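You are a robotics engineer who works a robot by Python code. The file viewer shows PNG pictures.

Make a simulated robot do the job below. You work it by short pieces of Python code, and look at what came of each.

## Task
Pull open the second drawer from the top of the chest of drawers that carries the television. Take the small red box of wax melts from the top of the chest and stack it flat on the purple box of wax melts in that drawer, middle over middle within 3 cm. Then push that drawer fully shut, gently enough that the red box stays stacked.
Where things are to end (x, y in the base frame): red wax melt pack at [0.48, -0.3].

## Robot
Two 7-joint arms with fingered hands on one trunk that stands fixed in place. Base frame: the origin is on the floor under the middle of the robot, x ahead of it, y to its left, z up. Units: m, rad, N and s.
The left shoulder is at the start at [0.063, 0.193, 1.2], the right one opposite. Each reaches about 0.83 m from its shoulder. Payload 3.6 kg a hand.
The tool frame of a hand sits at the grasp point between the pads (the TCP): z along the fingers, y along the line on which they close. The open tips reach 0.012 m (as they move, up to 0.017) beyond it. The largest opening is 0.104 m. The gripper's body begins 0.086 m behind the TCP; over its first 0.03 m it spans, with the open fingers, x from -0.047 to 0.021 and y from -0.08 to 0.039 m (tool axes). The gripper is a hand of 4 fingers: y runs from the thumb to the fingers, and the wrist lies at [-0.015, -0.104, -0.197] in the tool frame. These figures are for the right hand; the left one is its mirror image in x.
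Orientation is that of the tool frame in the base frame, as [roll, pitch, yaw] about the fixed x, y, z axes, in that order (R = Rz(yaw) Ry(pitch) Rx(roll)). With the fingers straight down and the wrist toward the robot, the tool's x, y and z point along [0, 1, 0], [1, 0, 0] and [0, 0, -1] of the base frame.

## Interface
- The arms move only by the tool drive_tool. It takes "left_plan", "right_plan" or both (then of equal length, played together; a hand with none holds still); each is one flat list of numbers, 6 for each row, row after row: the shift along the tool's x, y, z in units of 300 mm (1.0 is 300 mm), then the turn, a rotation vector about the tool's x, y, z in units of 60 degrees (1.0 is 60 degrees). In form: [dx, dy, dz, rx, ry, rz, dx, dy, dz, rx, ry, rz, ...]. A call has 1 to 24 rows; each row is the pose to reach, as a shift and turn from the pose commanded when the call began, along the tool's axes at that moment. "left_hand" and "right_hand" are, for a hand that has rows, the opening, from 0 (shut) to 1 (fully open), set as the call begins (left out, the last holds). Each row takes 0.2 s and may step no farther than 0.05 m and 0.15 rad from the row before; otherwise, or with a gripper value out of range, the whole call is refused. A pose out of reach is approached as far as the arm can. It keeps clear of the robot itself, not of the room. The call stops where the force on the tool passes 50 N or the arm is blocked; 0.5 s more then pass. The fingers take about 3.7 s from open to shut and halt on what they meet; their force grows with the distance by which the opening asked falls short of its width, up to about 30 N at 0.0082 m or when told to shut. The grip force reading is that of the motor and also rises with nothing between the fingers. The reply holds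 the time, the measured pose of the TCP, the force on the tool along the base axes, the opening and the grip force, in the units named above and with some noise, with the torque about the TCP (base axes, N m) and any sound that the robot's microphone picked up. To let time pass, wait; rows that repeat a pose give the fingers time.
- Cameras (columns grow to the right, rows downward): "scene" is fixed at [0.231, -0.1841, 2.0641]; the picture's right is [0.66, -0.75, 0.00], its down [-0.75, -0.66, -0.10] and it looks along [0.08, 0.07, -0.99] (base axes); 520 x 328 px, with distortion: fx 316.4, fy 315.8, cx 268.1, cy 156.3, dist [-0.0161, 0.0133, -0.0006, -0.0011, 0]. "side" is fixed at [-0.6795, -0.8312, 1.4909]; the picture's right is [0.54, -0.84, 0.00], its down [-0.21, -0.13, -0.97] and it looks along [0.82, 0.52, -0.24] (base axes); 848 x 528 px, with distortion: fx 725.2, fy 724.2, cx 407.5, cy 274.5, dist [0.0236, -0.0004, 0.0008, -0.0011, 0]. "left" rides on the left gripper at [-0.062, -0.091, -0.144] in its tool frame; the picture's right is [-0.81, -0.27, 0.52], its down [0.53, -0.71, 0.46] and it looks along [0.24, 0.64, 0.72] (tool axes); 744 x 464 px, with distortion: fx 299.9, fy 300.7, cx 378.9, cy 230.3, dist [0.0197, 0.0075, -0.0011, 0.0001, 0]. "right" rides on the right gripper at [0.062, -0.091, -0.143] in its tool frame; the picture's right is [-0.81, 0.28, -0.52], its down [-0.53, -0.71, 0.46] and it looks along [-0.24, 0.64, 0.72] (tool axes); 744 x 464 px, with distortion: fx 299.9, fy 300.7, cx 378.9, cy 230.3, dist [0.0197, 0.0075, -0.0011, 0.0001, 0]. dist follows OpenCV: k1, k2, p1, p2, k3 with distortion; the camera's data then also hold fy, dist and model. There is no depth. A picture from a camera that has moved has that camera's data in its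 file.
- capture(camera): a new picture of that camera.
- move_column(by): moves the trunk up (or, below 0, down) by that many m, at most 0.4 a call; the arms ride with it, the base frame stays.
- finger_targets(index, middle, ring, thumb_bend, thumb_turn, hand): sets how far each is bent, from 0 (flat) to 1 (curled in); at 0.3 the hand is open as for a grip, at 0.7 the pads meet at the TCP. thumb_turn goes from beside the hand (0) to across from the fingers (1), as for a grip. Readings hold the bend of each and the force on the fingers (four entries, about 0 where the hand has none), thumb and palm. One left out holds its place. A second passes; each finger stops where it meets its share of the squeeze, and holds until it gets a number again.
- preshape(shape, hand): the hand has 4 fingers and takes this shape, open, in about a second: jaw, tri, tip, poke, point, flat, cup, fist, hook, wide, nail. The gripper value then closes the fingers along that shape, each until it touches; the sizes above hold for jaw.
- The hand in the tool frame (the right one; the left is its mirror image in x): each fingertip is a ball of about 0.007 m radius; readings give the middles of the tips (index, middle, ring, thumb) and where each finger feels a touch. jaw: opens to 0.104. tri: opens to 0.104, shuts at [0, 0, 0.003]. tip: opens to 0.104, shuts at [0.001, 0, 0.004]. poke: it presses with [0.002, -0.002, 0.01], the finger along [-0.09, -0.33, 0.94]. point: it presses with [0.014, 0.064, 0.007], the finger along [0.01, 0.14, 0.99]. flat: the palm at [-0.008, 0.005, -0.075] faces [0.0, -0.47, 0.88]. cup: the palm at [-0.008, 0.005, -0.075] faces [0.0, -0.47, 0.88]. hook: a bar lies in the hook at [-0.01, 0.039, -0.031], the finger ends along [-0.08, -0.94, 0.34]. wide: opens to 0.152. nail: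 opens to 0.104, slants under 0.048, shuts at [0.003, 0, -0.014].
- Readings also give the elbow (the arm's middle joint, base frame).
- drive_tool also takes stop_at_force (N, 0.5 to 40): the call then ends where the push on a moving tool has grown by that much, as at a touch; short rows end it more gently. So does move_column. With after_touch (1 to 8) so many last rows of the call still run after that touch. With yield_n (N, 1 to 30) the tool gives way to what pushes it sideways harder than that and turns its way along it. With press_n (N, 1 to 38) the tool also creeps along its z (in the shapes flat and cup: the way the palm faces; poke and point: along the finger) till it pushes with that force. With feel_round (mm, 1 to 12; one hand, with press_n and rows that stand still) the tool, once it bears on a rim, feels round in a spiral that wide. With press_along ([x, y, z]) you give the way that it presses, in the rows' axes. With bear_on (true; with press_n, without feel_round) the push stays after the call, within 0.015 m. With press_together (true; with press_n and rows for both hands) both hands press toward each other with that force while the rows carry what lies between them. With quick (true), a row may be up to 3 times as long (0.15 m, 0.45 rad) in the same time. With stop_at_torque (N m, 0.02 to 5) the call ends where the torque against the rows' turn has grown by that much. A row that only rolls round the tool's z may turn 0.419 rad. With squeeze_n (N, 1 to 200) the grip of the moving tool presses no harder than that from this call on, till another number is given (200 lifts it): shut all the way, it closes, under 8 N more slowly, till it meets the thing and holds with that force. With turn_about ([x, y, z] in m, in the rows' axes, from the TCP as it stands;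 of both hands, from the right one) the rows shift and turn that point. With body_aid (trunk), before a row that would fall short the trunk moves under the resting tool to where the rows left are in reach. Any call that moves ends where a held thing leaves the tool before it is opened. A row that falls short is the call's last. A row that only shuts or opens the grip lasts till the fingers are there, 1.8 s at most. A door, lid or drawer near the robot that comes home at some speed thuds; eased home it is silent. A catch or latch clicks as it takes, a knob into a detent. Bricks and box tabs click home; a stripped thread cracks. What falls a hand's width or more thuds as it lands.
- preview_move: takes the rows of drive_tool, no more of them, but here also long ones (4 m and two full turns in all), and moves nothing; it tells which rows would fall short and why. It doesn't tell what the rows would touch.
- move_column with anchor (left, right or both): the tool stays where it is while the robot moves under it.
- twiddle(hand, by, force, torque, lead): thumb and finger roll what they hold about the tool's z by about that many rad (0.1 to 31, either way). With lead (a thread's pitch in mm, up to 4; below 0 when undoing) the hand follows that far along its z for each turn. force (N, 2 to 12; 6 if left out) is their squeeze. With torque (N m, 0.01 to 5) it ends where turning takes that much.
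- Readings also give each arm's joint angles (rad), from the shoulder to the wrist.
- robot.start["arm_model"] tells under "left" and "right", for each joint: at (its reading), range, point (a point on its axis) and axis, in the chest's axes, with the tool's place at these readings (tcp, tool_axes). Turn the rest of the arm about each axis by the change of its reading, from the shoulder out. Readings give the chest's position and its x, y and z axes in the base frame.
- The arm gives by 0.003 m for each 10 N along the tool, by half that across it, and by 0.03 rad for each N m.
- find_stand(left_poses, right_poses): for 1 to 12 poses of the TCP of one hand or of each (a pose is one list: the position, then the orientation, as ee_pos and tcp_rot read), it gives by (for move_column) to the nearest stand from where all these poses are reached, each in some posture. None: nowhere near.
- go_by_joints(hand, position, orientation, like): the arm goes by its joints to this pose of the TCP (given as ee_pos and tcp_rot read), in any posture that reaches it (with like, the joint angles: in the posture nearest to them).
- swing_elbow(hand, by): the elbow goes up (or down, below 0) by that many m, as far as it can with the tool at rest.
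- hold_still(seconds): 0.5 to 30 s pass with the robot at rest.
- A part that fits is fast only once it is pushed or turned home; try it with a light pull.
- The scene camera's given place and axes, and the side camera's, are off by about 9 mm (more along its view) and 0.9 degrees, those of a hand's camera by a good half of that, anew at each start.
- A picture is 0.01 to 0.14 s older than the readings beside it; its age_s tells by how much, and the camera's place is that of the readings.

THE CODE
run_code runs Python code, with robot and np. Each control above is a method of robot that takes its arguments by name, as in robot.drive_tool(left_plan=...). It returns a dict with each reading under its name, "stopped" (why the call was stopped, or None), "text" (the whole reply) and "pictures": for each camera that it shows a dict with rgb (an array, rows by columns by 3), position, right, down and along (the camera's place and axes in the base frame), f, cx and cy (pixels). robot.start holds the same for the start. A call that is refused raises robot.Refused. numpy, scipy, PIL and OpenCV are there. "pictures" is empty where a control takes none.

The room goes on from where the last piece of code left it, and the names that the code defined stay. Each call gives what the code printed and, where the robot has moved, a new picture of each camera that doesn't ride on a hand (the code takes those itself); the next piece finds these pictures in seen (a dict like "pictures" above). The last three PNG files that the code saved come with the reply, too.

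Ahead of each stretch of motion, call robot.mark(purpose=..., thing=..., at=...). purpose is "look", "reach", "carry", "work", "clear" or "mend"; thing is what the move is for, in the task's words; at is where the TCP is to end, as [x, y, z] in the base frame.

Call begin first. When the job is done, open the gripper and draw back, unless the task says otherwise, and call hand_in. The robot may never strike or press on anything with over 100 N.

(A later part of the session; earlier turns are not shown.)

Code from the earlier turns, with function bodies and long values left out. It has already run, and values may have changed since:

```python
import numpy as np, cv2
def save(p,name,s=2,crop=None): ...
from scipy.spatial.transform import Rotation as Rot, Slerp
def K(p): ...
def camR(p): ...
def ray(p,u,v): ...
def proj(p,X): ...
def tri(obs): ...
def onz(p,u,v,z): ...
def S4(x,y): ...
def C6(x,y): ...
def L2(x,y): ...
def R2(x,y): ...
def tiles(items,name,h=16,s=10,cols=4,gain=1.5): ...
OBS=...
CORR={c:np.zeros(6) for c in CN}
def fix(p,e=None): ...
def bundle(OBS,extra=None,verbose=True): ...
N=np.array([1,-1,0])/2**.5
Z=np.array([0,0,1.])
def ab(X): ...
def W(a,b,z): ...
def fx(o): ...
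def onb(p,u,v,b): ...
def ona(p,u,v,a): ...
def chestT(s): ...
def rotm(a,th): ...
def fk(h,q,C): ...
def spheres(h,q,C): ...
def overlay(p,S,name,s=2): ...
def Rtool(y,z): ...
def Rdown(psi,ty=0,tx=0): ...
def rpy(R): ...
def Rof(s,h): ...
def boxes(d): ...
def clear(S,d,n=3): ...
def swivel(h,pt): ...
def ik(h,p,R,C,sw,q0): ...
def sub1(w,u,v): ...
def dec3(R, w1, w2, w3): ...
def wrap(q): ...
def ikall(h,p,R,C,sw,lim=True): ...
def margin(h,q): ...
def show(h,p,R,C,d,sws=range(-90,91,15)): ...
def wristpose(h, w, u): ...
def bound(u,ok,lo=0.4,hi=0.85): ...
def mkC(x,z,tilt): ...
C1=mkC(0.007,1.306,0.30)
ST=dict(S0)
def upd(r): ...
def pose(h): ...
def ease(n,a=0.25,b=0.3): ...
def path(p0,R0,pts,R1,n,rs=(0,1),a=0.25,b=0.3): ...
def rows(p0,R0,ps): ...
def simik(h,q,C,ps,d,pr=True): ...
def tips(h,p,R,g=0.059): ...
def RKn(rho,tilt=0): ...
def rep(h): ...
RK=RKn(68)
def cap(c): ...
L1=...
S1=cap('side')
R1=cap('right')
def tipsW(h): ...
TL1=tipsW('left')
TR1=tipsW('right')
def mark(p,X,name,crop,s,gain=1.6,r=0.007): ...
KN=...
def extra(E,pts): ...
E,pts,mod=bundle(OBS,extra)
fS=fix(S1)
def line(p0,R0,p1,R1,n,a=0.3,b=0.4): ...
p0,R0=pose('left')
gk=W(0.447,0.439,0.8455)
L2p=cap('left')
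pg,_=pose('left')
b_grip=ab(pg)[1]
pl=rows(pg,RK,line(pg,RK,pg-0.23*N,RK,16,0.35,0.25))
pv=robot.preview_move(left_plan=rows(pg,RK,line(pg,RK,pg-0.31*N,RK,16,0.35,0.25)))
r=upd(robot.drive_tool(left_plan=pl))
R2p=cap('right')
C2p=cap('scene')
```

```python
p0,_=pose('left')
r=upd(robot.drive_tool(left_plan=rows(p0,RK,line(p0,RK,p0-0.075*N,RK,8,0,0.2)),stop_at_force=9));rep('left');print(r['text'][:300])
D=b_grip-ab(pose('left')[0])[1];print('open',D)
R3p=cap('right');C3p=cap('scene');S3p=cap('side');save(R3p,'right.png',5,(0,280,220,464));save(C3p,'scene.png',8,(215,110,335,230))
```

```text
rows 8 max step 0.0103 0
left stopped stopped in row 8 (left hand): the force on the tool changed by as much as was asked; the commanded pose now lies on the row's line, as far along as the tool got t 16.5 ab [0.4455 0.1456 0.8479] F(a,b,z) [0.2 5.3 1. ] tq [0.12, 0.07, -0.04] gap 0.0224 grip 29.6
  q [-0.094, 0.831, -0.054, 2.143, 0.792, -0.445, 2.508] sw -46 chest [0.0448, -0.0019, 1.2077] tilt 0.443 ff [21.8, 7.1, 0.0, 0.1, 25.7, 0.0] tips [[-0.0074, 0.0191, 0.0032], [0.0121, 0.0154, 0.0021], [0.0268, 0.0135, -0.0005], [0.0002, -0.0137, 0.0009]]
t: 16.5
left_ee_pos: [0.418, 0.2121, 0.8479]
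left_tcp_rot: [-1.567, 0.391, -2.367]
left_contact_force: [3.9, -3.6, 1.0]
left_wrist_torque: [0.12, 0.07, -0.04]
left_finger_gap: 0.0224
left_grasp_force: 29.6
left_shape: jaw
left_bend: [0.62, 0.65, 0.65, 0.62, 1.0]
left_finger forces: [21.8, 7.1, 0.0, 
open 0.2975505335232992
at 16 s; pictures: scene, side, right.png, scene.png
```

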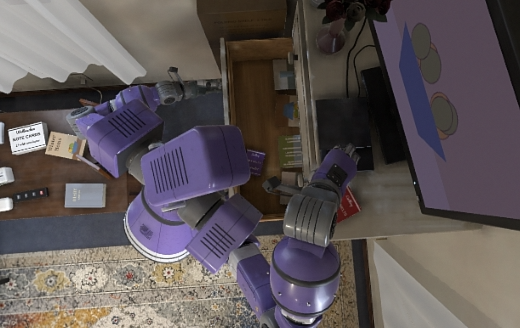

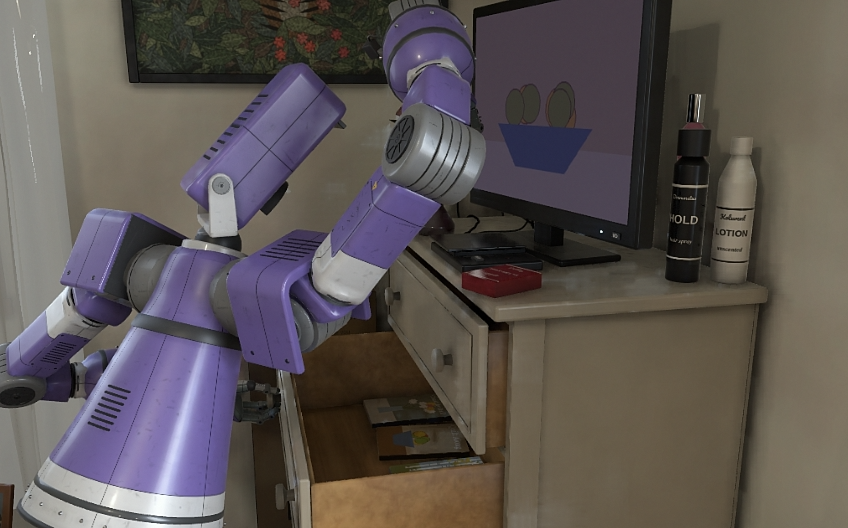

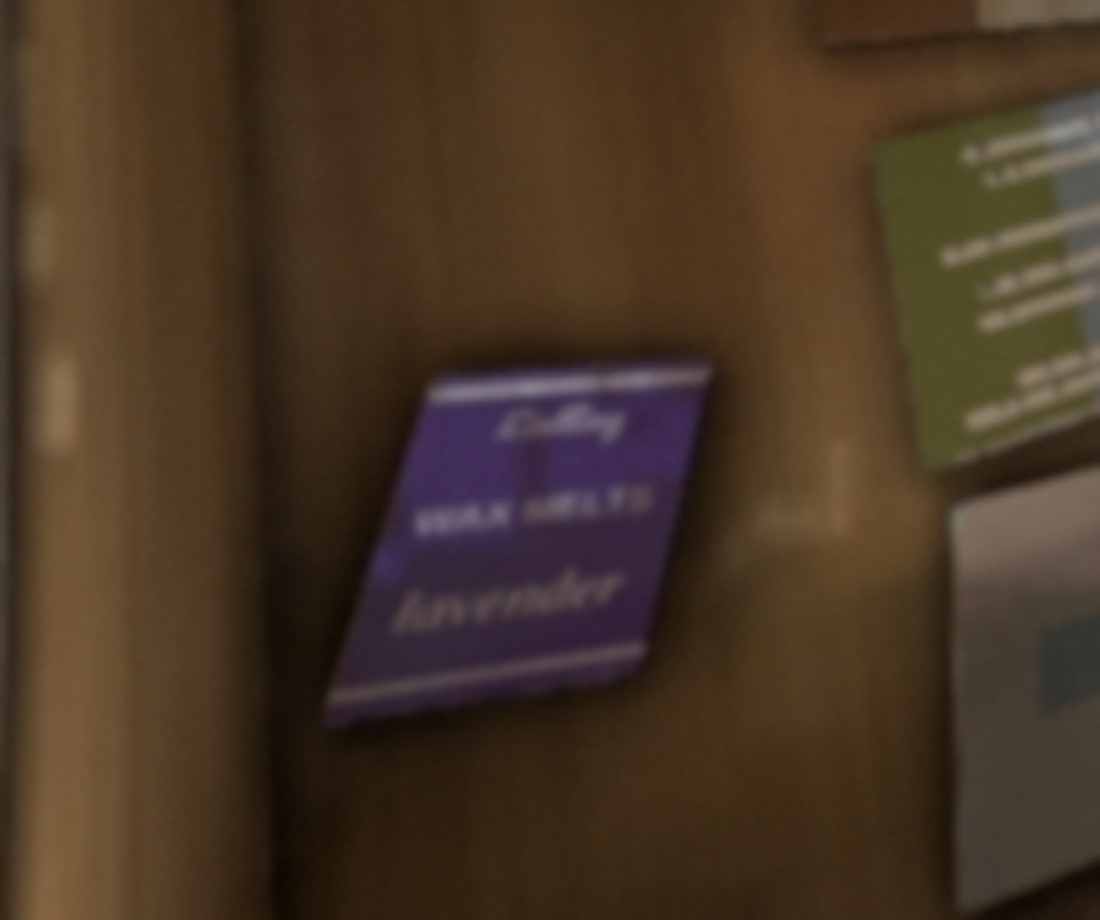

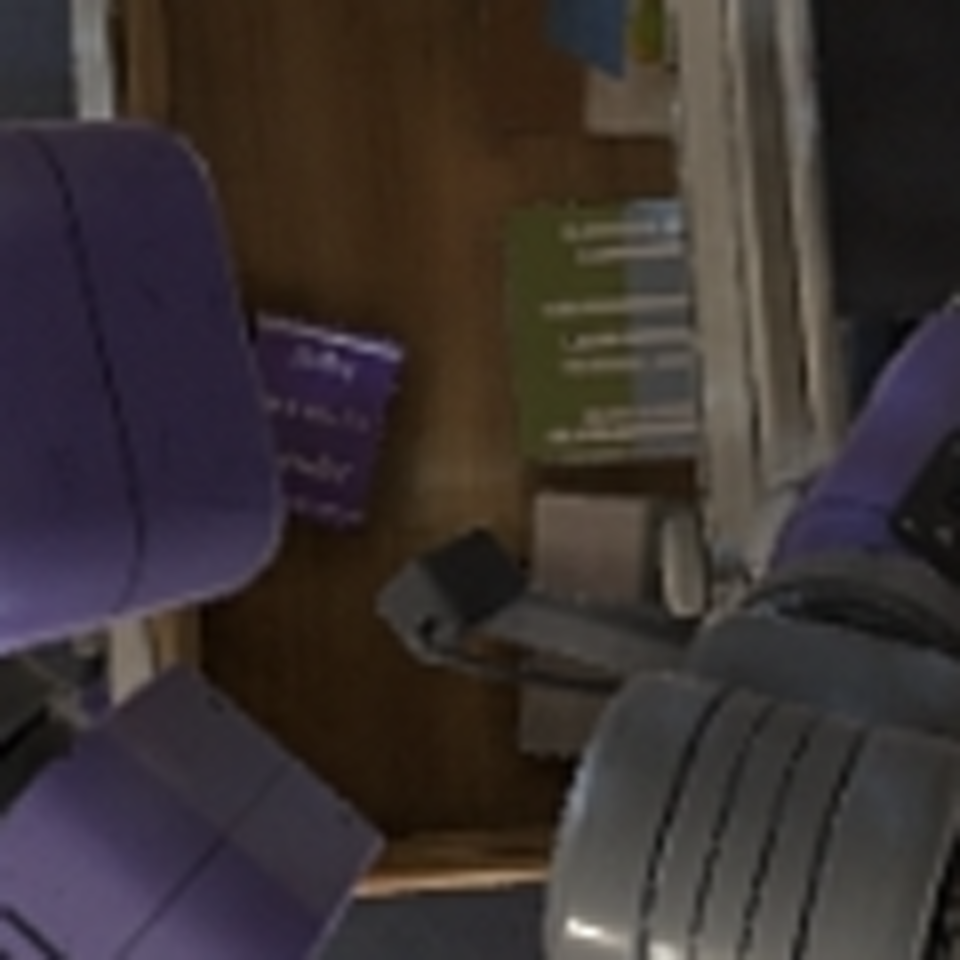

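```python
def sh_(p,db):
    q=fix(p);q['position']=q['position']-db*N;return q
def px(x,y,s,x0=0,y0=0): return (x0+(x+.5)/s-.5,y0+(y+.5)/s-.5)
db=0.2143-0.1456
cR3=[(432,376),(714,358),(634,680),(320,731)];cR2=[(277,679),(373,676),(352,794),(248,804)];cC2=[(416,738),(510,759),(485,877),(389,857)];cC3=[None,(405,345),(363,527),None]
PC=[]
for i in range(4):
    o=[(fix(R3p),*px(*cR3[i],5,0,280)),(sh_(R2p,db),*px(*cR2[i],2)),(sh_(C2p,db),*px(*cC2[i],5,180,0))]
    if cC3[i]: o.append((fix(C3p),*px(*cC3[i],8,215,110)))
    X,e=tri(o);PC.append(X);print(ab(X),e)
for z in (0.77,0.78,0.79):
    for nm,pp,cs,a in (('R',fix(R3p),cR3,(5,0,280)),('C',sh_(C2p,db),cC2,(5,180,0))):
        Q=np.array([onz(pp,*px(*c,*a),z) for c in cs]);v=Q[0]+Q[1]-Q[2]-Q[3]
        print(z,nm,ab(Q.mean(0)),Q.mean(0)+D*N,np.linalg.norm(Q-np.roll(Q,1,0),axis=1),np.degrees(np.arctan2(v[1],v[0])))
print('far wall top',ab(onz(sh_(C2p,db),*px(440,197,5,180,0),0.938)),ab(onz(sh_(R2p,db),*px(240,240,2),0.938)))
for a in (0.555,0.565): print('floor',ab(ona(fix(S3p),335,406.5,a)),ab(ona(sh_(R2p,db),*px(270,356,2),a)),ab(ona(sh_(C2p,db),*px(440,298,5,180,0),a)))
save(S3p,'side.png',6,(260,320,520,528));save(R3p['rgb']*1.0,'right.png',3,(0,80,300,464))
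```

```text
[0.1908 0.2247 0.748 ] [0.0002, 0.0027, 0.0027]
[0.1641 0.2998 0.7656] [0.0004, 0.0011, 0.0009, 0.0006]
[0.0664 0.2697 0.7728] [0.002, 0.0041, 0.0016, 0.0046]
[0.0904 0.1937 0.738 ] [0.0015, 0.0025, 0.0019]
0.77 R [0.1252 0.2484 0.77  ] [ 0.4746 -0.2975  0.77  ] [0.1035 0.0764 0.1033 0.0743] 27.834212452271927
0.77 C [0.1273 0.2462 0.77  ] [ 0.4745 -0.2945  0.77  ] [0.1016 0.0801 0.1004 0.081 ] 28.534402799060597
0.78 R [0.124  0.2493 0.78  ] [ 0.4743 -0.299   0.78  ] [0.1022 0.0754 0.1019 0.0733] 27.834212452271938
0.78 C [0.1265 0.246  0.78  ] [ 0.4738 -0.2949  0.78  ] [0.1009 0.0795 0.0996 0.0803] 28.5344027990606
0.79 R [0.1227 0.2502 0.79  ] [ 0.4741 -0.3005  0.79  ] [0.1008 0.0744 0.1006 0.0724] 27.834212452271935
0.79 C [0.1257 0.2458 0.79  ] [ 0.4731 -0.2954  0.79  ] [0.1001 0.0789 0.0989 0.0797] 28.534402799060594
far wall top [0.5738 0.2693 0.938 ] [0.574  0.2556 0.938 ]
floor [0.555  0.2883 0.7592] [0.555  0.265  0.7735] [0.555  0.2687 0.7936]
floor [0.565  0.2895 0.7547] [0.565  0.2653 0.7591] [0.565  0.2695 0.7695]
at 16 s; pictures: side.png, right.png
```

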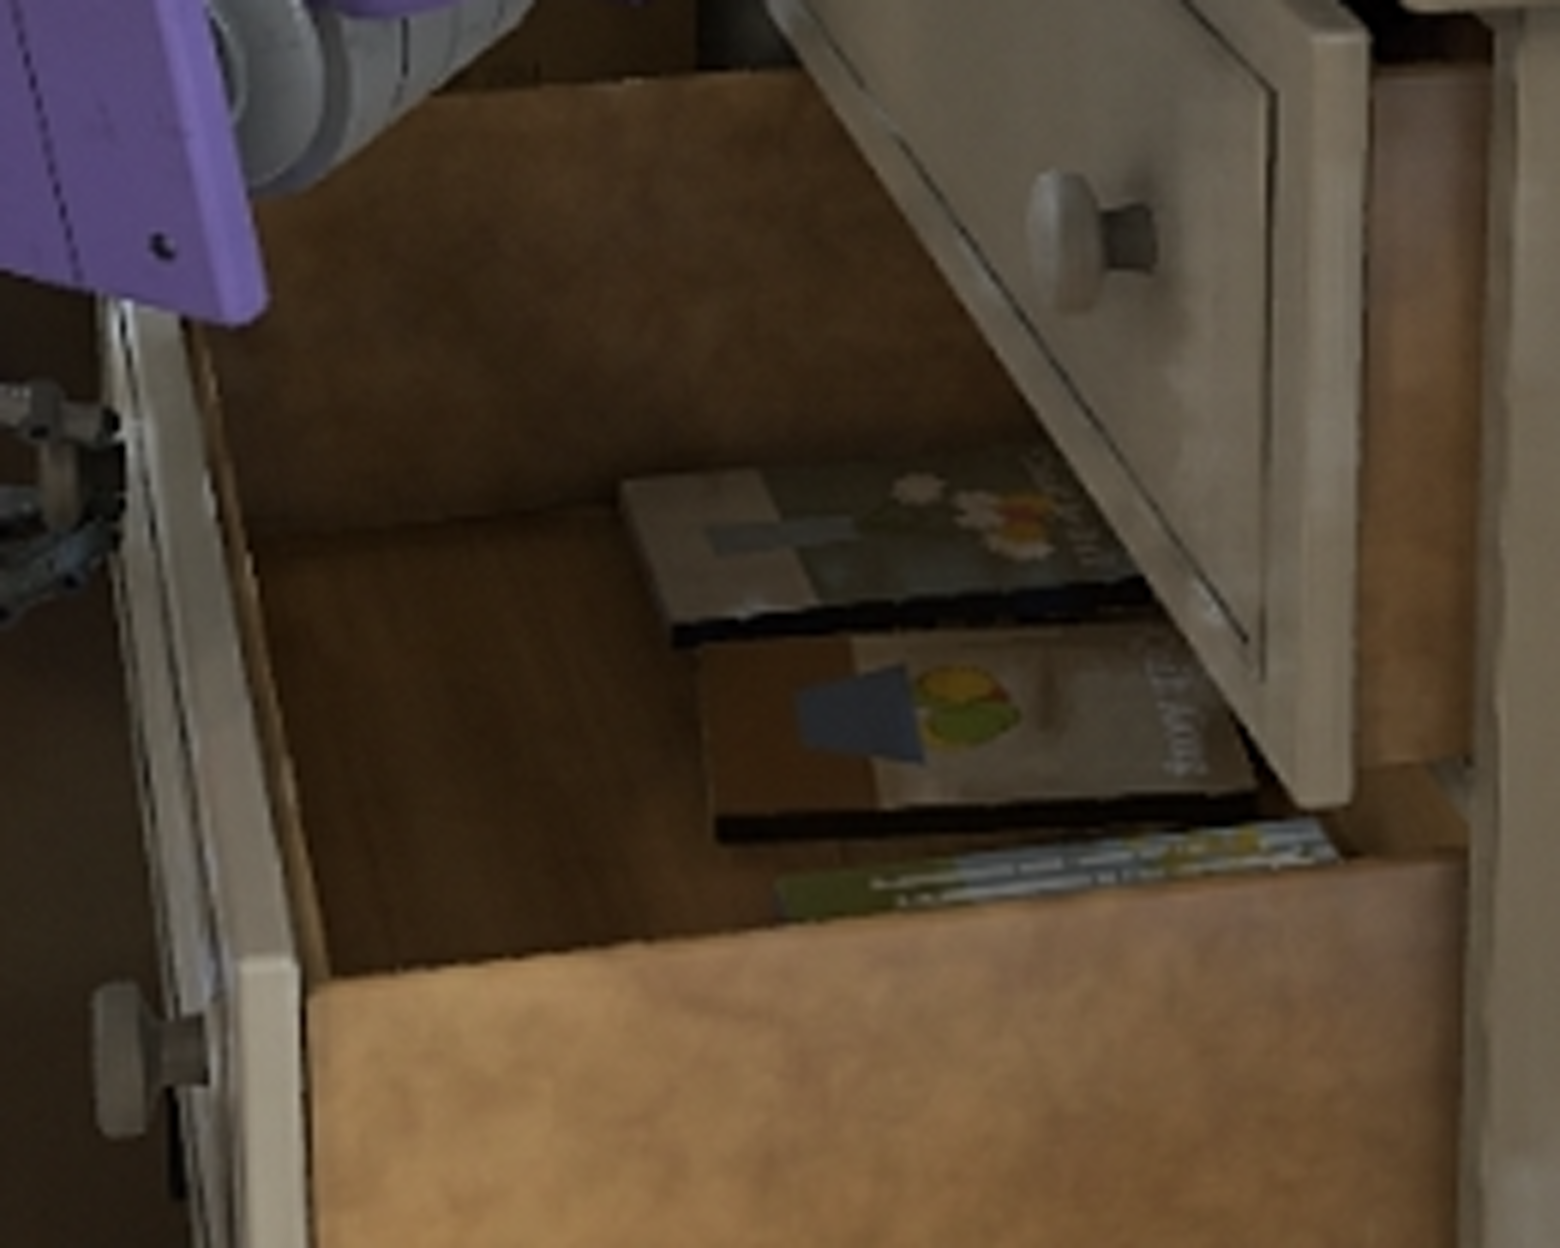

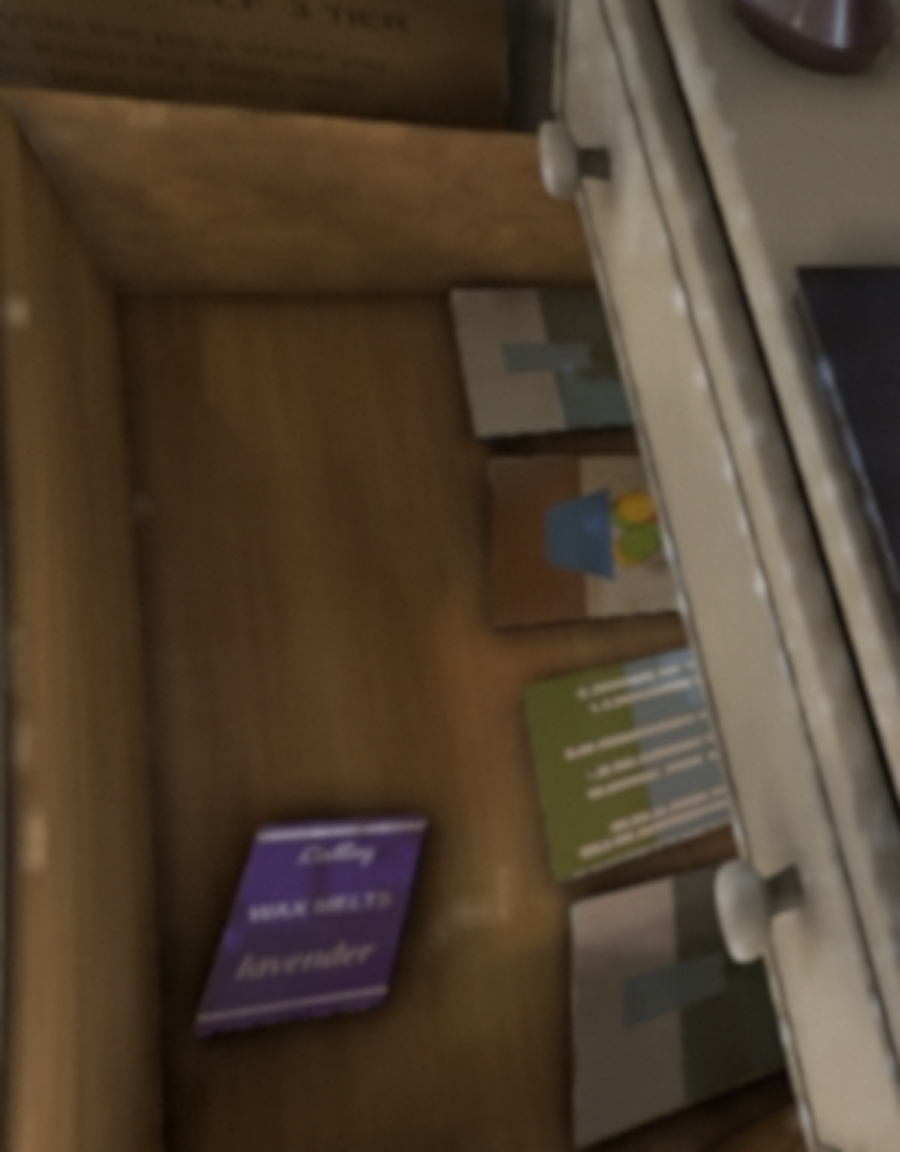

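```python
fS=fix(S3p)
for uv in [(238,960),(298,958),(312,990),(332,982),(1460,850),(1315,40),(1295,803)]: print(uv,ab(ona(fS,*px(*uv,6,260,320),-0.105 if uv[0] in(238,298,1315,1295) else -0.098)))
print('inner wall',ab(onz(fix(R3p),*px(268,700,5,0,280),0.755)),ab(onz(fix(R3p),*px(85,450,5,0,280),0.938)))
rt=np.array([onz(*fx(S4(*uv)),1.2258) for uv in [(409,291),(541,330),(727,293),(588,257)]]);print(rt,rt.mean(0),np.linalg.norm(rt-np.roll(rt,1,0),axis=1))
rb=np.array([onz(*fx(S4(*uv)),1.2021) for uv in [(409,350),(540,390),(726,349)]]);print(rb,np.linalg.norm(np.diff(rb,axis=0),axis=1))
def boxes(d):
    B={'body':((-0.125,0.471,0),(0.6,0.87,1.18)),'top':((-0.142,0.439,1.175),(0.612,0.87,1.202)),
       'dr1':((-0.106,0.426,0.955),(0.585,0.47,1.163)),'k1n':((0.012,0.394,1.039),(0.055,0.427,1.082)),'k1f':((0.424,0.394,1.039),(0.467,0.427,1.082)),
       'front':((-0.106,0.457-d,0.74),(0.585,0.477-d,0.948)),'sideN':((-0.1,0.46-d,0.75),(-0.088,0.47,0.94)),'sideF':((0.565,0.46-d,0.75),(0.578,0.47,0.94)),
       'low':((-0.106,0.457,0),(0.585,0.47,0.735)),'card':((0.635,0.08,0),(0.75,0.41,1.04)),'roses':((0.33,0.41,1.21),(0.52,0.6,1.55))}
    return {k:(np.array(a),np.array(b)) for k,(a,b) in B.items()}
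place=W(0.127,0.250,0.798)
for psi,ty in ((28,14),(28,20),(35,14),(35,20),(42,14),(60,0),(70,0),(80,0),(80,-10),(95,-10),(118,0),(118,-10)):
    print(psi,ty)
    for sw in (-45,-35,-25,-15,-5):
        qs=[q for q in ikall('right',place,Rdown(psi,ty),C1,sw,lim=False) if q[5]>0 and abs(q[1])<1.57]
        print('    ',sw,qs[0].round(2),clear(spheres('right',qs[0],C1),D,3))
```

```text
-0.354   1.2258]] [ 0.308  -0.3722  1.2258] [0.0959 0.0742 0.0964 0.076 ]
[[ 0.2775 -0.3204  1.2021]
 [ 0.2527 -0.3882  1.2021]
 [ 0.3446 -0.4233  1.2021]] [0.0722 0.0983]
28 14
     -45 [ 0.08  0.61 -0.54  1.99 -2.65  0.79 -2.93] [(-0.002, 'ball', 'sideN'), (0.001, 'cam', 'front'), (0.019, 'fore', 'sideN')]
     -35 [ 0.18  0.72 -0.7   1.99 -2.7   0.72 -2.74] [(0.001, 'cam', 'front'), (0.004, 'ball', 'sideN'), (0.022, 'fore', 'sideN')]
     -25 [ 0.33  0.82 -0.9   1.99 -2.78  0.67 -2.52] [(0.001, 'cam', 'front'), (0.012, 'ball', 'sideN'), (0.026, 'fore', 'sideN')]
     -15 [ 0.51  0.89 -1.15  1.99 -2.89  0.62 -2.28] [(0.001, 'cam', 'front'), (0.021, 'ball', 'sideN'), (0.032, 'fore', 'sideN')]
     -5 [ 0.73  0.93 -1.42  1.99 -3.02  0.59 -2.02] [(0.001, 'cam', 'front'), (0.03, 'ball', 'sideN'), (0.038, 'fore', 'sideN')]
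28 20
     -45 [ 0.09  0.63 -0.51  1.94 -2.45  0.75 -3.02] [(-0.005, 'ball', 'sideN'), (0.012, 'fore', 'sideN'), (0.016, 'cam', 'front')]
     -35 [ 0.19  0.74 -0.68  1.94 -2.5   0.65 -2.84] [(0.002, 'ball', 'sideN'), (0.015, 'fore', 'sideN'), (0.016, 'cam', 'front')]
     -25 [ 0.33  0.84 -0.89  1.94 -2.58  0.57 -2.63] [(0.01, 'ball', 'sideN'), (0.016, 'cam', 'front'), (0.019, 'fore', 'sideN')]
     -15 [ 0.52  0.91 -1.13  1.94 -2.71  0.5  -2.37] [(0.016, 'cam', 'front'), (0.019, 'ball', 'sideN'), (0.025, 'fore', 'sideN')]
     -5 [ 0.74  0.95 -1.42  1.94 -2.9   0.45 -2.06] [(0.016, 'cam', 'front'), (0.028, 'ball', 'sideN'), (0.03, 'ball', 'dr1')]
35 14
     -45 [ 0.12  0.61 -0.53  1.96 -2.5   0.82 -3.13] [(-0.002, 'ball', 'sideN'), (0.01, 'cam', 'front'), (0.022, 'fore', 'sideN')]
     -35 [ 0.22  0.73 -0.7   1.96 -2.53  0.73 -2.95] [(0.005, 'ball', 'sideN'), (0.01, 'cam', 'front'), (0.025, 'fore', 'sideN')]
     -25 [ 0.36  0.82 -0.9   1.96 -2.6   0.65 -2.76] [(0.01, 'cam', 'front'), (0.013, 'ball', 'sideN'), (0.029, 'fore', 'sideN')]
     -15 [ 0.54  0.9  -1.14  1.96 -2.69  0.57 -2.52] [(0.01, 'cam', 'front'), (0.022, 'ball', 'sideN'), (0.035, 'fore', 'sideN')]
     -5 [ 0.76  0.94 -1.42  1.96 -2.84  0.52 -2.26] [(0.01, 'cam', 'front'), (0.031, 'ball', 'sideN'), (0.032, 'ball', 'dr1')]
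35 20
     -45 [ 0.14  0.63 -0.51  1.91 -2.3   0.8   3.07] [(-0.006, 'ball', 'sideN'), (0.016, 'fore', 'sideN'), (0.027, 'cam', 'front')]
     -35 [ 0.24  0.74 -0.68  1.91 -2.32  0.69 -3.06] [(0.002, 'ball', 'sideN'), (0.019, 'fore', 'sideN'), (0.027, 'cam', 'front')]
     -25 [ 0.37  0.84 -0.89  1.91 -2.36  0.58 -2.89] [(0.01, 'ball', 'sideN'), (0.023, 'fore', 'sideN'), (0.027, 'cam', 'front')]
     -15 [ 0.55  0.91 -1.14  1.91 -2.45  0.48 -2.68] [(0.02, 'ball', 'sideN'), (0.027, 'cam', 'front'), (0.029, 'fore', 'sideN')]
     -5 [ 0.77  0.95 -1.42  1.91 -2.62  0.4  -2.39] [(0.02, 'ball', 'dr1'), (0.024, 'fore', 'dr1'), (0.027, 'cam', 'front')]
42 14
     -45 [ 0.16  0.61 -0.53  1.93 -2.36  0.86  2.98] [(-0.002, 'ball', 'sideN'), (0.021, 'cam', 'front'), (0.026, 'fore', 'sideN')]
     -35 [ 0.26  0.73 -0.7   1.93 -2.37  0.75  3.12] [(0.005, 'ball', 'sideN'), (0.021, 'cam', 'front'), (0.029, 'fore', 'sideN')]
     -25 [ 0.4   0.82 -0.9   1.93 -2.41  0.65 -2.99] [(0.014, 'ball', 'sideN'), (0.021, 'cam', 'front'), (0.033, 'fore', 'sideN')]
     -15 [ 0.58  0.9  -1.14  1.93 -2.48  0.56 -2.79] [(0.021, 'cam', 'front'), (0.023, 'ball', 'sideN'), (0.034, 'ball', 'dr1')]
     -5 [ 0.79  0.93 -1.42  1.93 -2.61  0.47 -2.54] [(0.021, 'cam', 'front'), (0.022, 'ball', 'dr1'), (0.023, 'fore', 'dr1')]
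60 0
     -45 [ 0.17  0.59 -0.55  1.97 -2.45  0.93  2.66] [(0.001, 'ball', 'sideN'), (0.014, 'cam', 'front'), (0.03, 'fore', 'sideN')]
     -35 [ 0.27  0.7  -0.72  1.97 -2.46  0.83  2.81] [(0.009, 'ball', 'sideN'), (0.014, 'cam', 'front'), (0.04, 'fore', 'sideN')]
     -25 [ 0.41  0.8  -0.92  1.97 -2.49  0.74  2.98] [(0.014, 'cam', 'front'), (0.017, 'ball', 'sideN'), (0.044, 'palm', 'front')]
     -15 [ 0.59  0.87 -1.16  1.97 -2.55  0.65 -3.11] [(0.014, 'cam', 'front'), (0.027, 'ball', 'sideN'), (0.044, 'ball', 'dr1')]
     -5 [ 0.8   0.91 -1.43  1.97 -2.64  0.57 -2.89] [(0.014, 'cam', 'front'), (0.027, 'fore', 'dr1'), (0.032, 'ball', 'dr1')]
70 0
     -45 [ 0.22  0.59 -0.55  1.92 -2.3   0.99  2.44] [(0.003, 'ball', 'sideN'), (0.026, 'fore', 'sideN'), (0.033, 'cam', 'front')]
     -35 [ 0.32  0.7  -0.72  1.92 -2.28  0.88  2.56] [(0.01, 'ball', 'sideN'), (0.033, 'cam', 'front'), (0.037, 'fore', 'sideN')]
     -25 [ 0.46  0.79 -0.92  1.92 -2.28  0.77  2.69] [(0.019, 'ball', 'sideN'), (0.033, 'cam', 'front'), (0.041, 'palm', 'front')]
     -15 [ 0.63  0.86 -1.16  1.92 -2.3   0.66  2.84] [(0.03, 'ball', 'sideN'), (0.032, 'ball', 'dr1'), (0.033, 'cam', 'front')]
     -5 [ 0.84  0.9  -1.43  1.92 -2.35  0.55  3.02] [(0.017, 'fore', 'dr1'), (0.02, 'ball', 'dr1'), (0.027, 'ball', 'k1n')]
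80 0
     -45 [ 0.27  0.58 -0.56  1.87 -2.18  1.08  2.24] [(0.006, 'ball', 'sideN'), (0.021, 'fore', 'sideN'), (0.038, 'palm', 'front')]
     -35 [ 0.37  0.69 -0.73  1.87 -2.13  0.96  2.33] [(0.013, 'ball', 'sideN'), (0.033, 'fore', 'sideN'), (0.038, 'palm', 'front')]
     -25 [ 0.51  0.78 -0.93  1.87 -2.1   0.83  2.43] [(0.023, 'ball', 'sideN'), (0.031, 'fore', 'k1n'), (0.033, 'ball', 'dr1')]
     -15 [ 0.68  0.85 -1.17  1.87 -2.08  0.7   2.53] [(0.021, 'ball', 'dr1'), (0.023, 'fore', 'k1n'), (0.024, 'fore', 'dr1')]
     -5 [ 0.88  0.88 -1.43  1.87 -2.08  0.58  2.65] [(0.008, 'fore', 'dr1'), (0.01, 'ball', 'dr1'), (0.013, 'ball', 'k1n')]
80 -10
     -45 [ 0.17  0.59 -0.55  1.96 -2.35  0.95  2.22] [(0.001, 'ball', 'sideN'), (0.027, 'palm', 'front'), (0.03, 'fore', 'sideN')]
     -35 [ 0.27  0.7  -0.72  1.96 -2.35  0.84  2.35] [(0.009, 'ball', 'sideN'), (0.027, 'palm', 'front'), (0.033, 'cam', 'front')]
     -25 [ 0.41  0.8  -0.92  1.96 -2.36  0.73  2.5 ] [(0.018, 'ball', 'sideN'), (0.027, 'palm', 'front'), (0.033, 'cam', 'front')]
     -15 [ 0.59  0.87 -1.16  1.96 -2.41  0.63  2.68] [(0.027, 'ball', 'sideN'), (0.027, 'palm', 'front'), (0.033, 'cam', 'front')]
     -5 [ 0.81  0.91 -1.43  1.96 -2.49  0.54  2.89] [(0.026, 'fore', 'dr1'), (0.027, 'palm', 'front'), (0.03, 'ball', 'dr1')]
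95 -10
     -45 [ 0.25  0.59 -0.56  1.89 -2.16  1.08  1.91] [(0.004, 'ball', 'sideN'), (0.023, 'fore', 'sideN'), (0.024, 'palm', 'front')]
     -35 [ 0.35  0.7  -0.73  1.89 -2.11  0.95  2.  ] [(0.012, 'ball', 'sideN'), (0.024, 'palm', 'front'), (0.035, 'fore', 'sideN')]
     -25 [ 0.49  0.79 -0.93  1.89 -2.08  0.83  2.1 ] [(0.021, 'ball', 'sideN'), (0.024, 'palm', 'front'), (0.037, 'ball', 'dr1')]
     -15 [ 0.66  0.86 -1.16  1.89 -2.05  0.7   2.2 ] [(0.024, 'ball', 'dr1'), (0.024, 'palm', 'front'), (0.028, 'fore', 'dr1')]
     -5 [ 0.87  0.89 -1.43  1.89 -2.05  0.57  2.31] [(0.011, 'fore', 'dr1'), (0.013, 'ball', 'dr1'), (0.019, 'ball', 'k1n')]
118 0
     -45 [ 0.5   0.49 -0.64  1.66 -1.99  1.47  1.64] [(0.013, 'ball', 'k1n'), (0.019, 'fore', 'sideN'), (0.02, 'fore', 'k1n')]
     -35 [ 0.59  0.58 -0.81  1.66 -1.88  1.34  1.69] [(-0.001, 'ball', 'k1n'), (0.012, 'fore', 'k1n'), (0.019, 'ball', 'dr1')]
     -25 [ 0.71  0.66 -1.01  1.66 -1.78  1.21  1.72] [(-0.016, 'ball', 'k1n'), (0.004, 'fore', 'k1n'), (0.007, 'ball', 'dr1')]
     -15 [ 0.86  0.71 -1.22  1.66 -1.68  1.08  1.75] [(-0.031, 'ball', 'k1n'), (-0.004, 'ball', 'dr1'), (-0.003, 'fore', 'dr1')]
     -5 [ 1.02  0.74 -1.45  1.66 -1.57  0.95  1.76] [(-0.044, 'ball', 'k1n'), (-0.021, 'fore', 'dr1'), (-0.013, 'ball', 'dr1')]
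118 -10
     -45 [ 0.39  0.55 -0.6   1.77 -2.    1.32  1.53] [(0.018, 'fore', 'sideN'), (0.02, 'ball', 'sideN'), (0.022, 'palm', 'front')]
     -35 [ 0.49  0.65 -0.77  1.77 -1.91  1.19  1.59] [(0.02, 'ball', 'k1n'), (0.02, 'fore', 'k1n'), (0.022, 'palm', 'front')]
     -25 [ 0.62  0.73 -0.97  1.77 -1.83  1.06  1.63] [(0.007, 'ball', 'k1n'), (0.012, 'fore', 'k1n'), (0.016, 'ball', 'dr1')]
     -15 [ 0.77  0.79 -1.19  1.77 -1.74  0.92  1.67] [(-0.006, 'ball', 'k1n'), (0.004, 'ball', 'dr1'), (0.004, 'fore', 'k1n')]
     -5 [ 0.96  0.83 -1.44  1.77 -1.65  0.78  1.69] [(-0.017, 'ball', 'k1n'), (-0.015, 'fore', 'dr1'), (-0.006, 'ball', 'dr1')]
at 16 s; pictures: none, as the robot has not moved
```

```python
robot.mark(purpose='reach',thing='small red box of wax melts',at=[0.308,-0.372,1.217])
r=upd(robot.move_column(by=0.10,anchor='both'));rep('left');rep('right');print(r['text'][:200],r['trunk travel left (down, up)'])
C1=chestT(ST);print(C1, fk('right',ST['right_joint angles'],C1)[2][1])
```

```text
left stopped None t 18.7 ab [0.4457 0.1457 0.8478] F(a,b,z) [-1.3  4.   3.2] tq [0.1, 0.07, -0.06] gap 0.0226 grip 30.0
  q [0.044, 0.824, -0.56, 1.632, 0.988, -0.145, 2.33] sw -37 chest [-0.0115, -0.0007, 1.3106] tilt 0.146 ff [21.5, 7.2, 0.0, 0.0, 26.7, 0.1] tips [[-0.0074, 0.0191, 0.0032], [0.0121, 0.0154, 0.0021], [0.0268, 0.0135, -0.0005], [0.0002, -0.0137, 0.0009]]
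right stopped None t 18.7 ab [0.052  0.418  1.3951] F(a,b,z) [-0.3 -0.3  0. ] tq [0.01, 0.0, 0.0] gap 0.1038 grip 0.0
  q [0.323, 2.236, 0.483, 2.023, -1.061, 1.26, -2.457] sw 34 chest [-0.0115, -0.0007, 1.3106] tilt 0.146 ff [0.0, 0.0, 0.1, 0.1, 0.1, 0.1] tips [[0.0061, 0.0586, 0.0032], [-0.0116, 0.0593, 0.0038], [-0.0278, 0.059, -0.0003], [0.0001, -0.0592, 0.0019]]
t: 18.7
left_ee_pos: [0.4182, 0.2121, 0.8478]
left_tcp_rot: [-1.566, 0.388, -2.367]
left_contact_force: [1.9, -3.8, 3.2]
left_wrist_torque: [0.1, 0.07, -0.06]
left_finger_gap: 0.0226
left_grasp_force: [-0.531, 0.005]
[[ 0.9894  0.      0.1452 -0.0115]
 [ 0.0001  1.     -0.0005 -0.0007]
 [-0.1452  0.0005  0.9894  1.3106]
 [ 0.      0.      0.      1.    ]] [ 0.0083 -0.1933  1.3076]
at 19 s; pictures: scene, side
```

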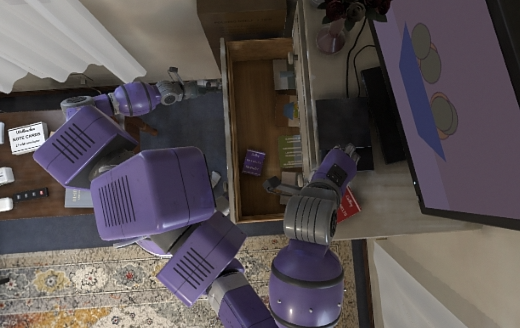

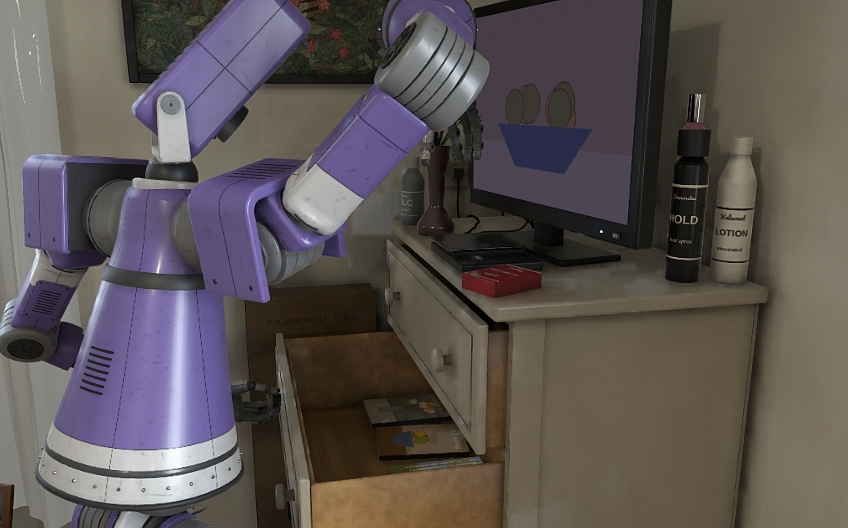

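```python
red=np.array([0.3095,-0.372,1.217])
def win(p,R,branch):
    o=[]
    for sw in range(-60,76,5):
        for q in ikall('right',p,R,C1,sw):
            if q[5]>0 and q[6]*branch>0 and margin('right',q)>0.02:
                c=clear(spheres('right',q,C1),D,1)[0][0];o.append((sw,round(margin('right',q),2),c));break
    if not o: return None
    ok=[x for x in o if x[2]>0.012];bm=max(o,key=lambda x:x[1])
    return (o[0][0],o[-1][0]),'clear',(ok[0][0],ok[-1][0]) if ok else None,'best',bm
print('long-way grip')
WP3=[(red+0.08*Z,Rdown(-21,14)),(red,Rdown(-21,14)),(red+0.05*Z,Rdown(-21,14)),(W(0.04,0.42,1.28),Rdown(0,14)),(W(0.13,0.34,1.26),Rdown(20,14)),(W(0.17,0.31,1.18),Rdown(35,14)),(W(0.18,0.3,1.1),Rdown(40,14)),(W(0.18,0.29,1.02),Rdown(40,14)),(W(0.18,0.27,0.94),Rdown(40,14)),(W(0.15,0.255,0.87),Rdown(40,14)),(W(0.127,0.25,0.83),Rdown(40,14)),(place,Rdown(40,14))]
for p,R in WP3: print(ab(p),win(p,R,-1))
p0,R0=pose('right')
print(robot.preview_move(right_plan=rows(p0,R0,WP3))['text'])
simik('right',ST['right_joint angles'],C1,WP3,D)
print('short-way grip')
WP1=[(red+0.13*Z,Rdown(69)),(red+0.08*Z,Rdown(69)),(red,Rdown(69)),(red+0.05*Z,Rdown(69)),(W(0.04,0.42,1.28),Rdown(71)),(W(0.13,0.33,1.26),Rdown(74)),(W(0.15,0.3,1.18),Rdown(78)),(W(0.15,0.28,1.1),Rdown(78)),(W(0.15,0.27,1.02),Rdown(78)),(W(0.15,0.26,0.94),Rdown(78)),(W(0.14,0.253,0.87),Rdown(78)),(W(0.127,0.25,0.83),Rdown(78)),(place,Rdown(78))]
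for p,R in WP1: print(ab(p),win(p,R,1))
q1=[q for q in ikall('right',*WP1[0],C1,30) if q[5]>0][0]
simik('right',q1,C1,WP1,D)
```

```text
long-way grip
[-0.0442  0.4819  1.297 ] ((-15, 65), 'clear', (-15, 65), 'best', (0, 0.3, 0.131))
[-0.0442  0.4819  1.217 ] ((-35, 65), 'clear', (-35, 65), 'best', (-25, 0.17, 0.051))
[-0.0442  0.4819  1.267 ] ((-20, 65), 'clear', (-20, 65), 'best', (-10, 0.24, 0.101))
[0.04 0.42 1.28] ((-30, 60), 'clear', (-30, 60), 'best', (-20, 0.22, 0.092))
[0.13 0.34 1.26] ((-45, 55), 'clear', (-25, 55), 'best', (-35, 0.17, -0.013))
[0.17 0.31 1.18] ((-60, 50), 'clear', (-15, 50), 'best', (-50, 0.17, -0.039))
[0.18 0.3  1.1 ] ((-60, 50), 'clear', (-60, 50), 'best', (-55, 0.19, 0.005))
[0.18 0.29 1.02] ((-55, 40), 'clear', (-55, 40), 'best', (-35, 0.22, 0.001))
[0.18 0.27 0.94] ((-45, 30), 'clear', (-45, -25), 'best', (-20, 0.31, 0.006))
[0.15  0.255 0.87 ] ((-35, 15), 'clear', (-35, -10), 'best', (-15, 0.36, 0.025))
[0.127 0.25  0.83 ] ((-30, 35), 'clear', (-30, -5), 'best', (-15, 0.32, 0.034))
[0.127 0.25  0.798] ((-25, 40), 'clear', (-25, 0), 'best', (-15, 0.29, 0.018))
rows 12 max step 0.1515 0.441
every row is in reach
right fingertips at the last pose, as now bent (base frame): [[0.308, -0.043, 0.798], [0.319, -0.055, 0.793], [0.33, -0.068, 0.793], [0.222, -0.123, 0.797]]
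0 [-0.044  0.482  1.297] [ 1.18  1.93 -0.49  2.21 -1.4   1.3  -2.24] 0.0 sw 23 [(0.077, 'tip', 'top')]
1 [-0.044  0.482  1.217] [ 1.21  2.02 -0.82  2.35 -1.57  1.01 -2.19] 0.0 sw 24 [(-0.003, 'tip', 'top')]
2 [-0.044  0.482  1.267] [ 1.21  1.97 -0.63  2.27 -1.44  1.19 -2.23] 0.0 sw 25 [(0.047, 'tip', 'top')]
3 [0.04 0.42 1.28] [ 1.15  1.52 -0.34  2.3  -1.46  1.48 -2.25] 0.0 sw -3 [(0.06, 'tip', 'top')]
4 [0.13 0.34 1.26] [ 1.31  1.01 -0.49  2.34 -1.59  1.66 -2.22] 0.0 sw -28 [(0.017, 'elbow', 'top')]
5 [0.17 0.31 1.18] [ 1.11  0.92 -0.61  2.34 -1.74  1.49 -2.46] 0.0 sw -30 [(-0.029, 'elbow', 'top')]
6 [0.18 0.3  1.1 ] [ 0.9   0.92 -0.7   2.33 -1.9   1.32 -2.62] 0.0 sw -28 [(-0.03, 'fore', 'top')]
7 [0.18 0.29 1.02] [ 0.71  0.91 -0.79  2.29 -2.1   1.16 -2.68] 0.0 sw -26 [(-0.01, 'fore', 'dr1')]
8 [0.18 0.27 0.94] [ 0.55  0.86 -0.88  2.2  -2.31  1.01 -2.72] 0.0 sw -24 [(0.015, 'ball', 'dr1')]
9 [0.15  0.255 0.87 ] [ 0.38  0.88 -0.93  2.12 -2.44  0.81 -2.76] 0.0 sw -22 [(0.034, 'ball', 'dr1')]
10 [0.127 0.25  0.83 ] [ 0.3   0.9  -0.96  2.05 -2.49  0.68 -2.8 ] 0.0 sw -21 [(0.036, 'cam', 'front')]
11 [0.127 0.25  0.798] [ 0.29  0.85 -0.99  1.93 -2.49  0.61 -2.85] 0.0 sw -21 [(0.017, 'ball', 'sideN')]
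short-way grip
[-0.0442  0.4819  1.347 ] ((-15, 75), 'clear', (-15, 75), 'best', (35, 0.48, 0.186))
[-0.0442  0.4819  1.297 ] ((-20, 75), 'clear', (-20, 75), 'best', (30, 0.57, 0.136))
[-0.0442  0.4819  1.217 ] ((-30, 75), 'clear', (-30, 75), 'best', (20, 0.67, 0.056))
[-0.0442  0.4819  1.267 ] ((-25, 75), 'clear', (-25, 75), 'best', (25, 0.6, 0.106))
[0.04 0.42 1.28] ((-35, 65), 'clear', (-35, 65), 'best', (15, 0.57, 0.12))
[0.13 0.33 1.26] ((-15, 50), 'clear', (-15, 50), 'best', (30, 0.36, 0.136))
[0.15 0.3  1.18] ((-15, 50), 'clear', (-15, 50), 'best', (20, 0.26, 0.104))
[0.15 0.28 1.1 ] ((-60, 50), 'clear', (-60, 50), 'best', (35, 0.17, 0.079))
[0.15 0.27 1.02] ((-60, -5), 'clear', (-60, -45), 'best', (-60, 0.2, 0.028))
[0.15 0.26 0.94] ((-60, -5), 'clear', (-60, -30), 'best', (-60, 0.31, 0.035))
[0.14  0.253 0.87 ] ((-60, 0), 'clear', (-60, -20), 'best', (-60, 0.44, 0.026))
[0.127 0.25  0.83 ] ((-60, 5), 'clear', (-60, -15), 'best', (-60, 0.52, 0.017))
[0.127 0.25  0.798] ((-60, 5), 'clear', (-35, -10), 'best', (-50, 0.63, 0.003))
0 [-0.044  0.482  1.347] [ 0.31  1.99  0.19  1.6  -0.56  1.56  2.13] 0.0 sw 30 [(0.131, 'tip', 'top')]
1 [-0.044  0.482  1.297] [ 0.42  1.87  0.06  1.71 -0.68  1.5   2.16] 0.0 sw 22 [(0.081, 'tip', 'top')]
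2 [-0.044  0.482  1.217] [ 0.7   1.79 -0.38  1.84 -0.79  1.36  2.1 ] 0.0 sw 16 [(0.001, 'tip', 'top')]
3 [-0.044  0.482  1.267] [ 0.55  1.75 -0.05  1.77 -0.79  1.51  2.2 ] 0.0 sw 14 [(0.051, 'tip', 'top')]
4 [0.04 0.42 1.28] [ 0.12  1.96  0.31  1.95 -0.64  1.22  2.31] 0.0 sw 24 [(0.065, 'tip', 'top')]
5 [0.13 0.33 1.26] [-0.13  2.25  0.53  2.13 -0.52  0.83  2.42] 0.0 sw 33 [(0.087, 'tip', 'top')]
6 [0.15 0.3  1.18] [-0.34  2.33  0.52  2.25 -0.6   0.55  2.38] 0.0 sw 37 [(0.084, 'tip', 'dr1')]
7 [0.15 0.28 1.1 ] [-0.52  2.45  0.42  2.34 -0.72  0.23  2.39] 0.0 sw 44 [(0.079, 'hbase', 'top')]
8 [0.15 0.27 1.02] [-0.76  2.57  0.35  2.31 -0.79 -0.05  2.35] 0.009 sw 52 [(0.052, 'wrist', 'top')]
9 [0.15 0.26 0.94] [-1.04  2.57  0.36  2.21 -0.64 -0.23  2.11] 0.033 sw 52 [(-0.003, 'ball', 'top')]
10 [0.14  0.253 0.87 ] [-1.15  2.57  0.39  2.1  -0.65 -0.3   1.99] 0.089 sw 51 [(-0.021, 'ball', 'top')]
11 [0.127 0.25  0.83 ] [-1.15  2.57  0.36  2.05 -0.75 -0.37  2.04] 0.151 sw 52 [(-0.029, 'ball', 'top')]
12 [0.127 0.25  0.798] [-1.15  2.57  0.35  2.   -0.84 -0.42  2.11] 0.202 sw 52 [(-0.039, 'ball', 'top')]
at 19 s; pictures: scene, side
```

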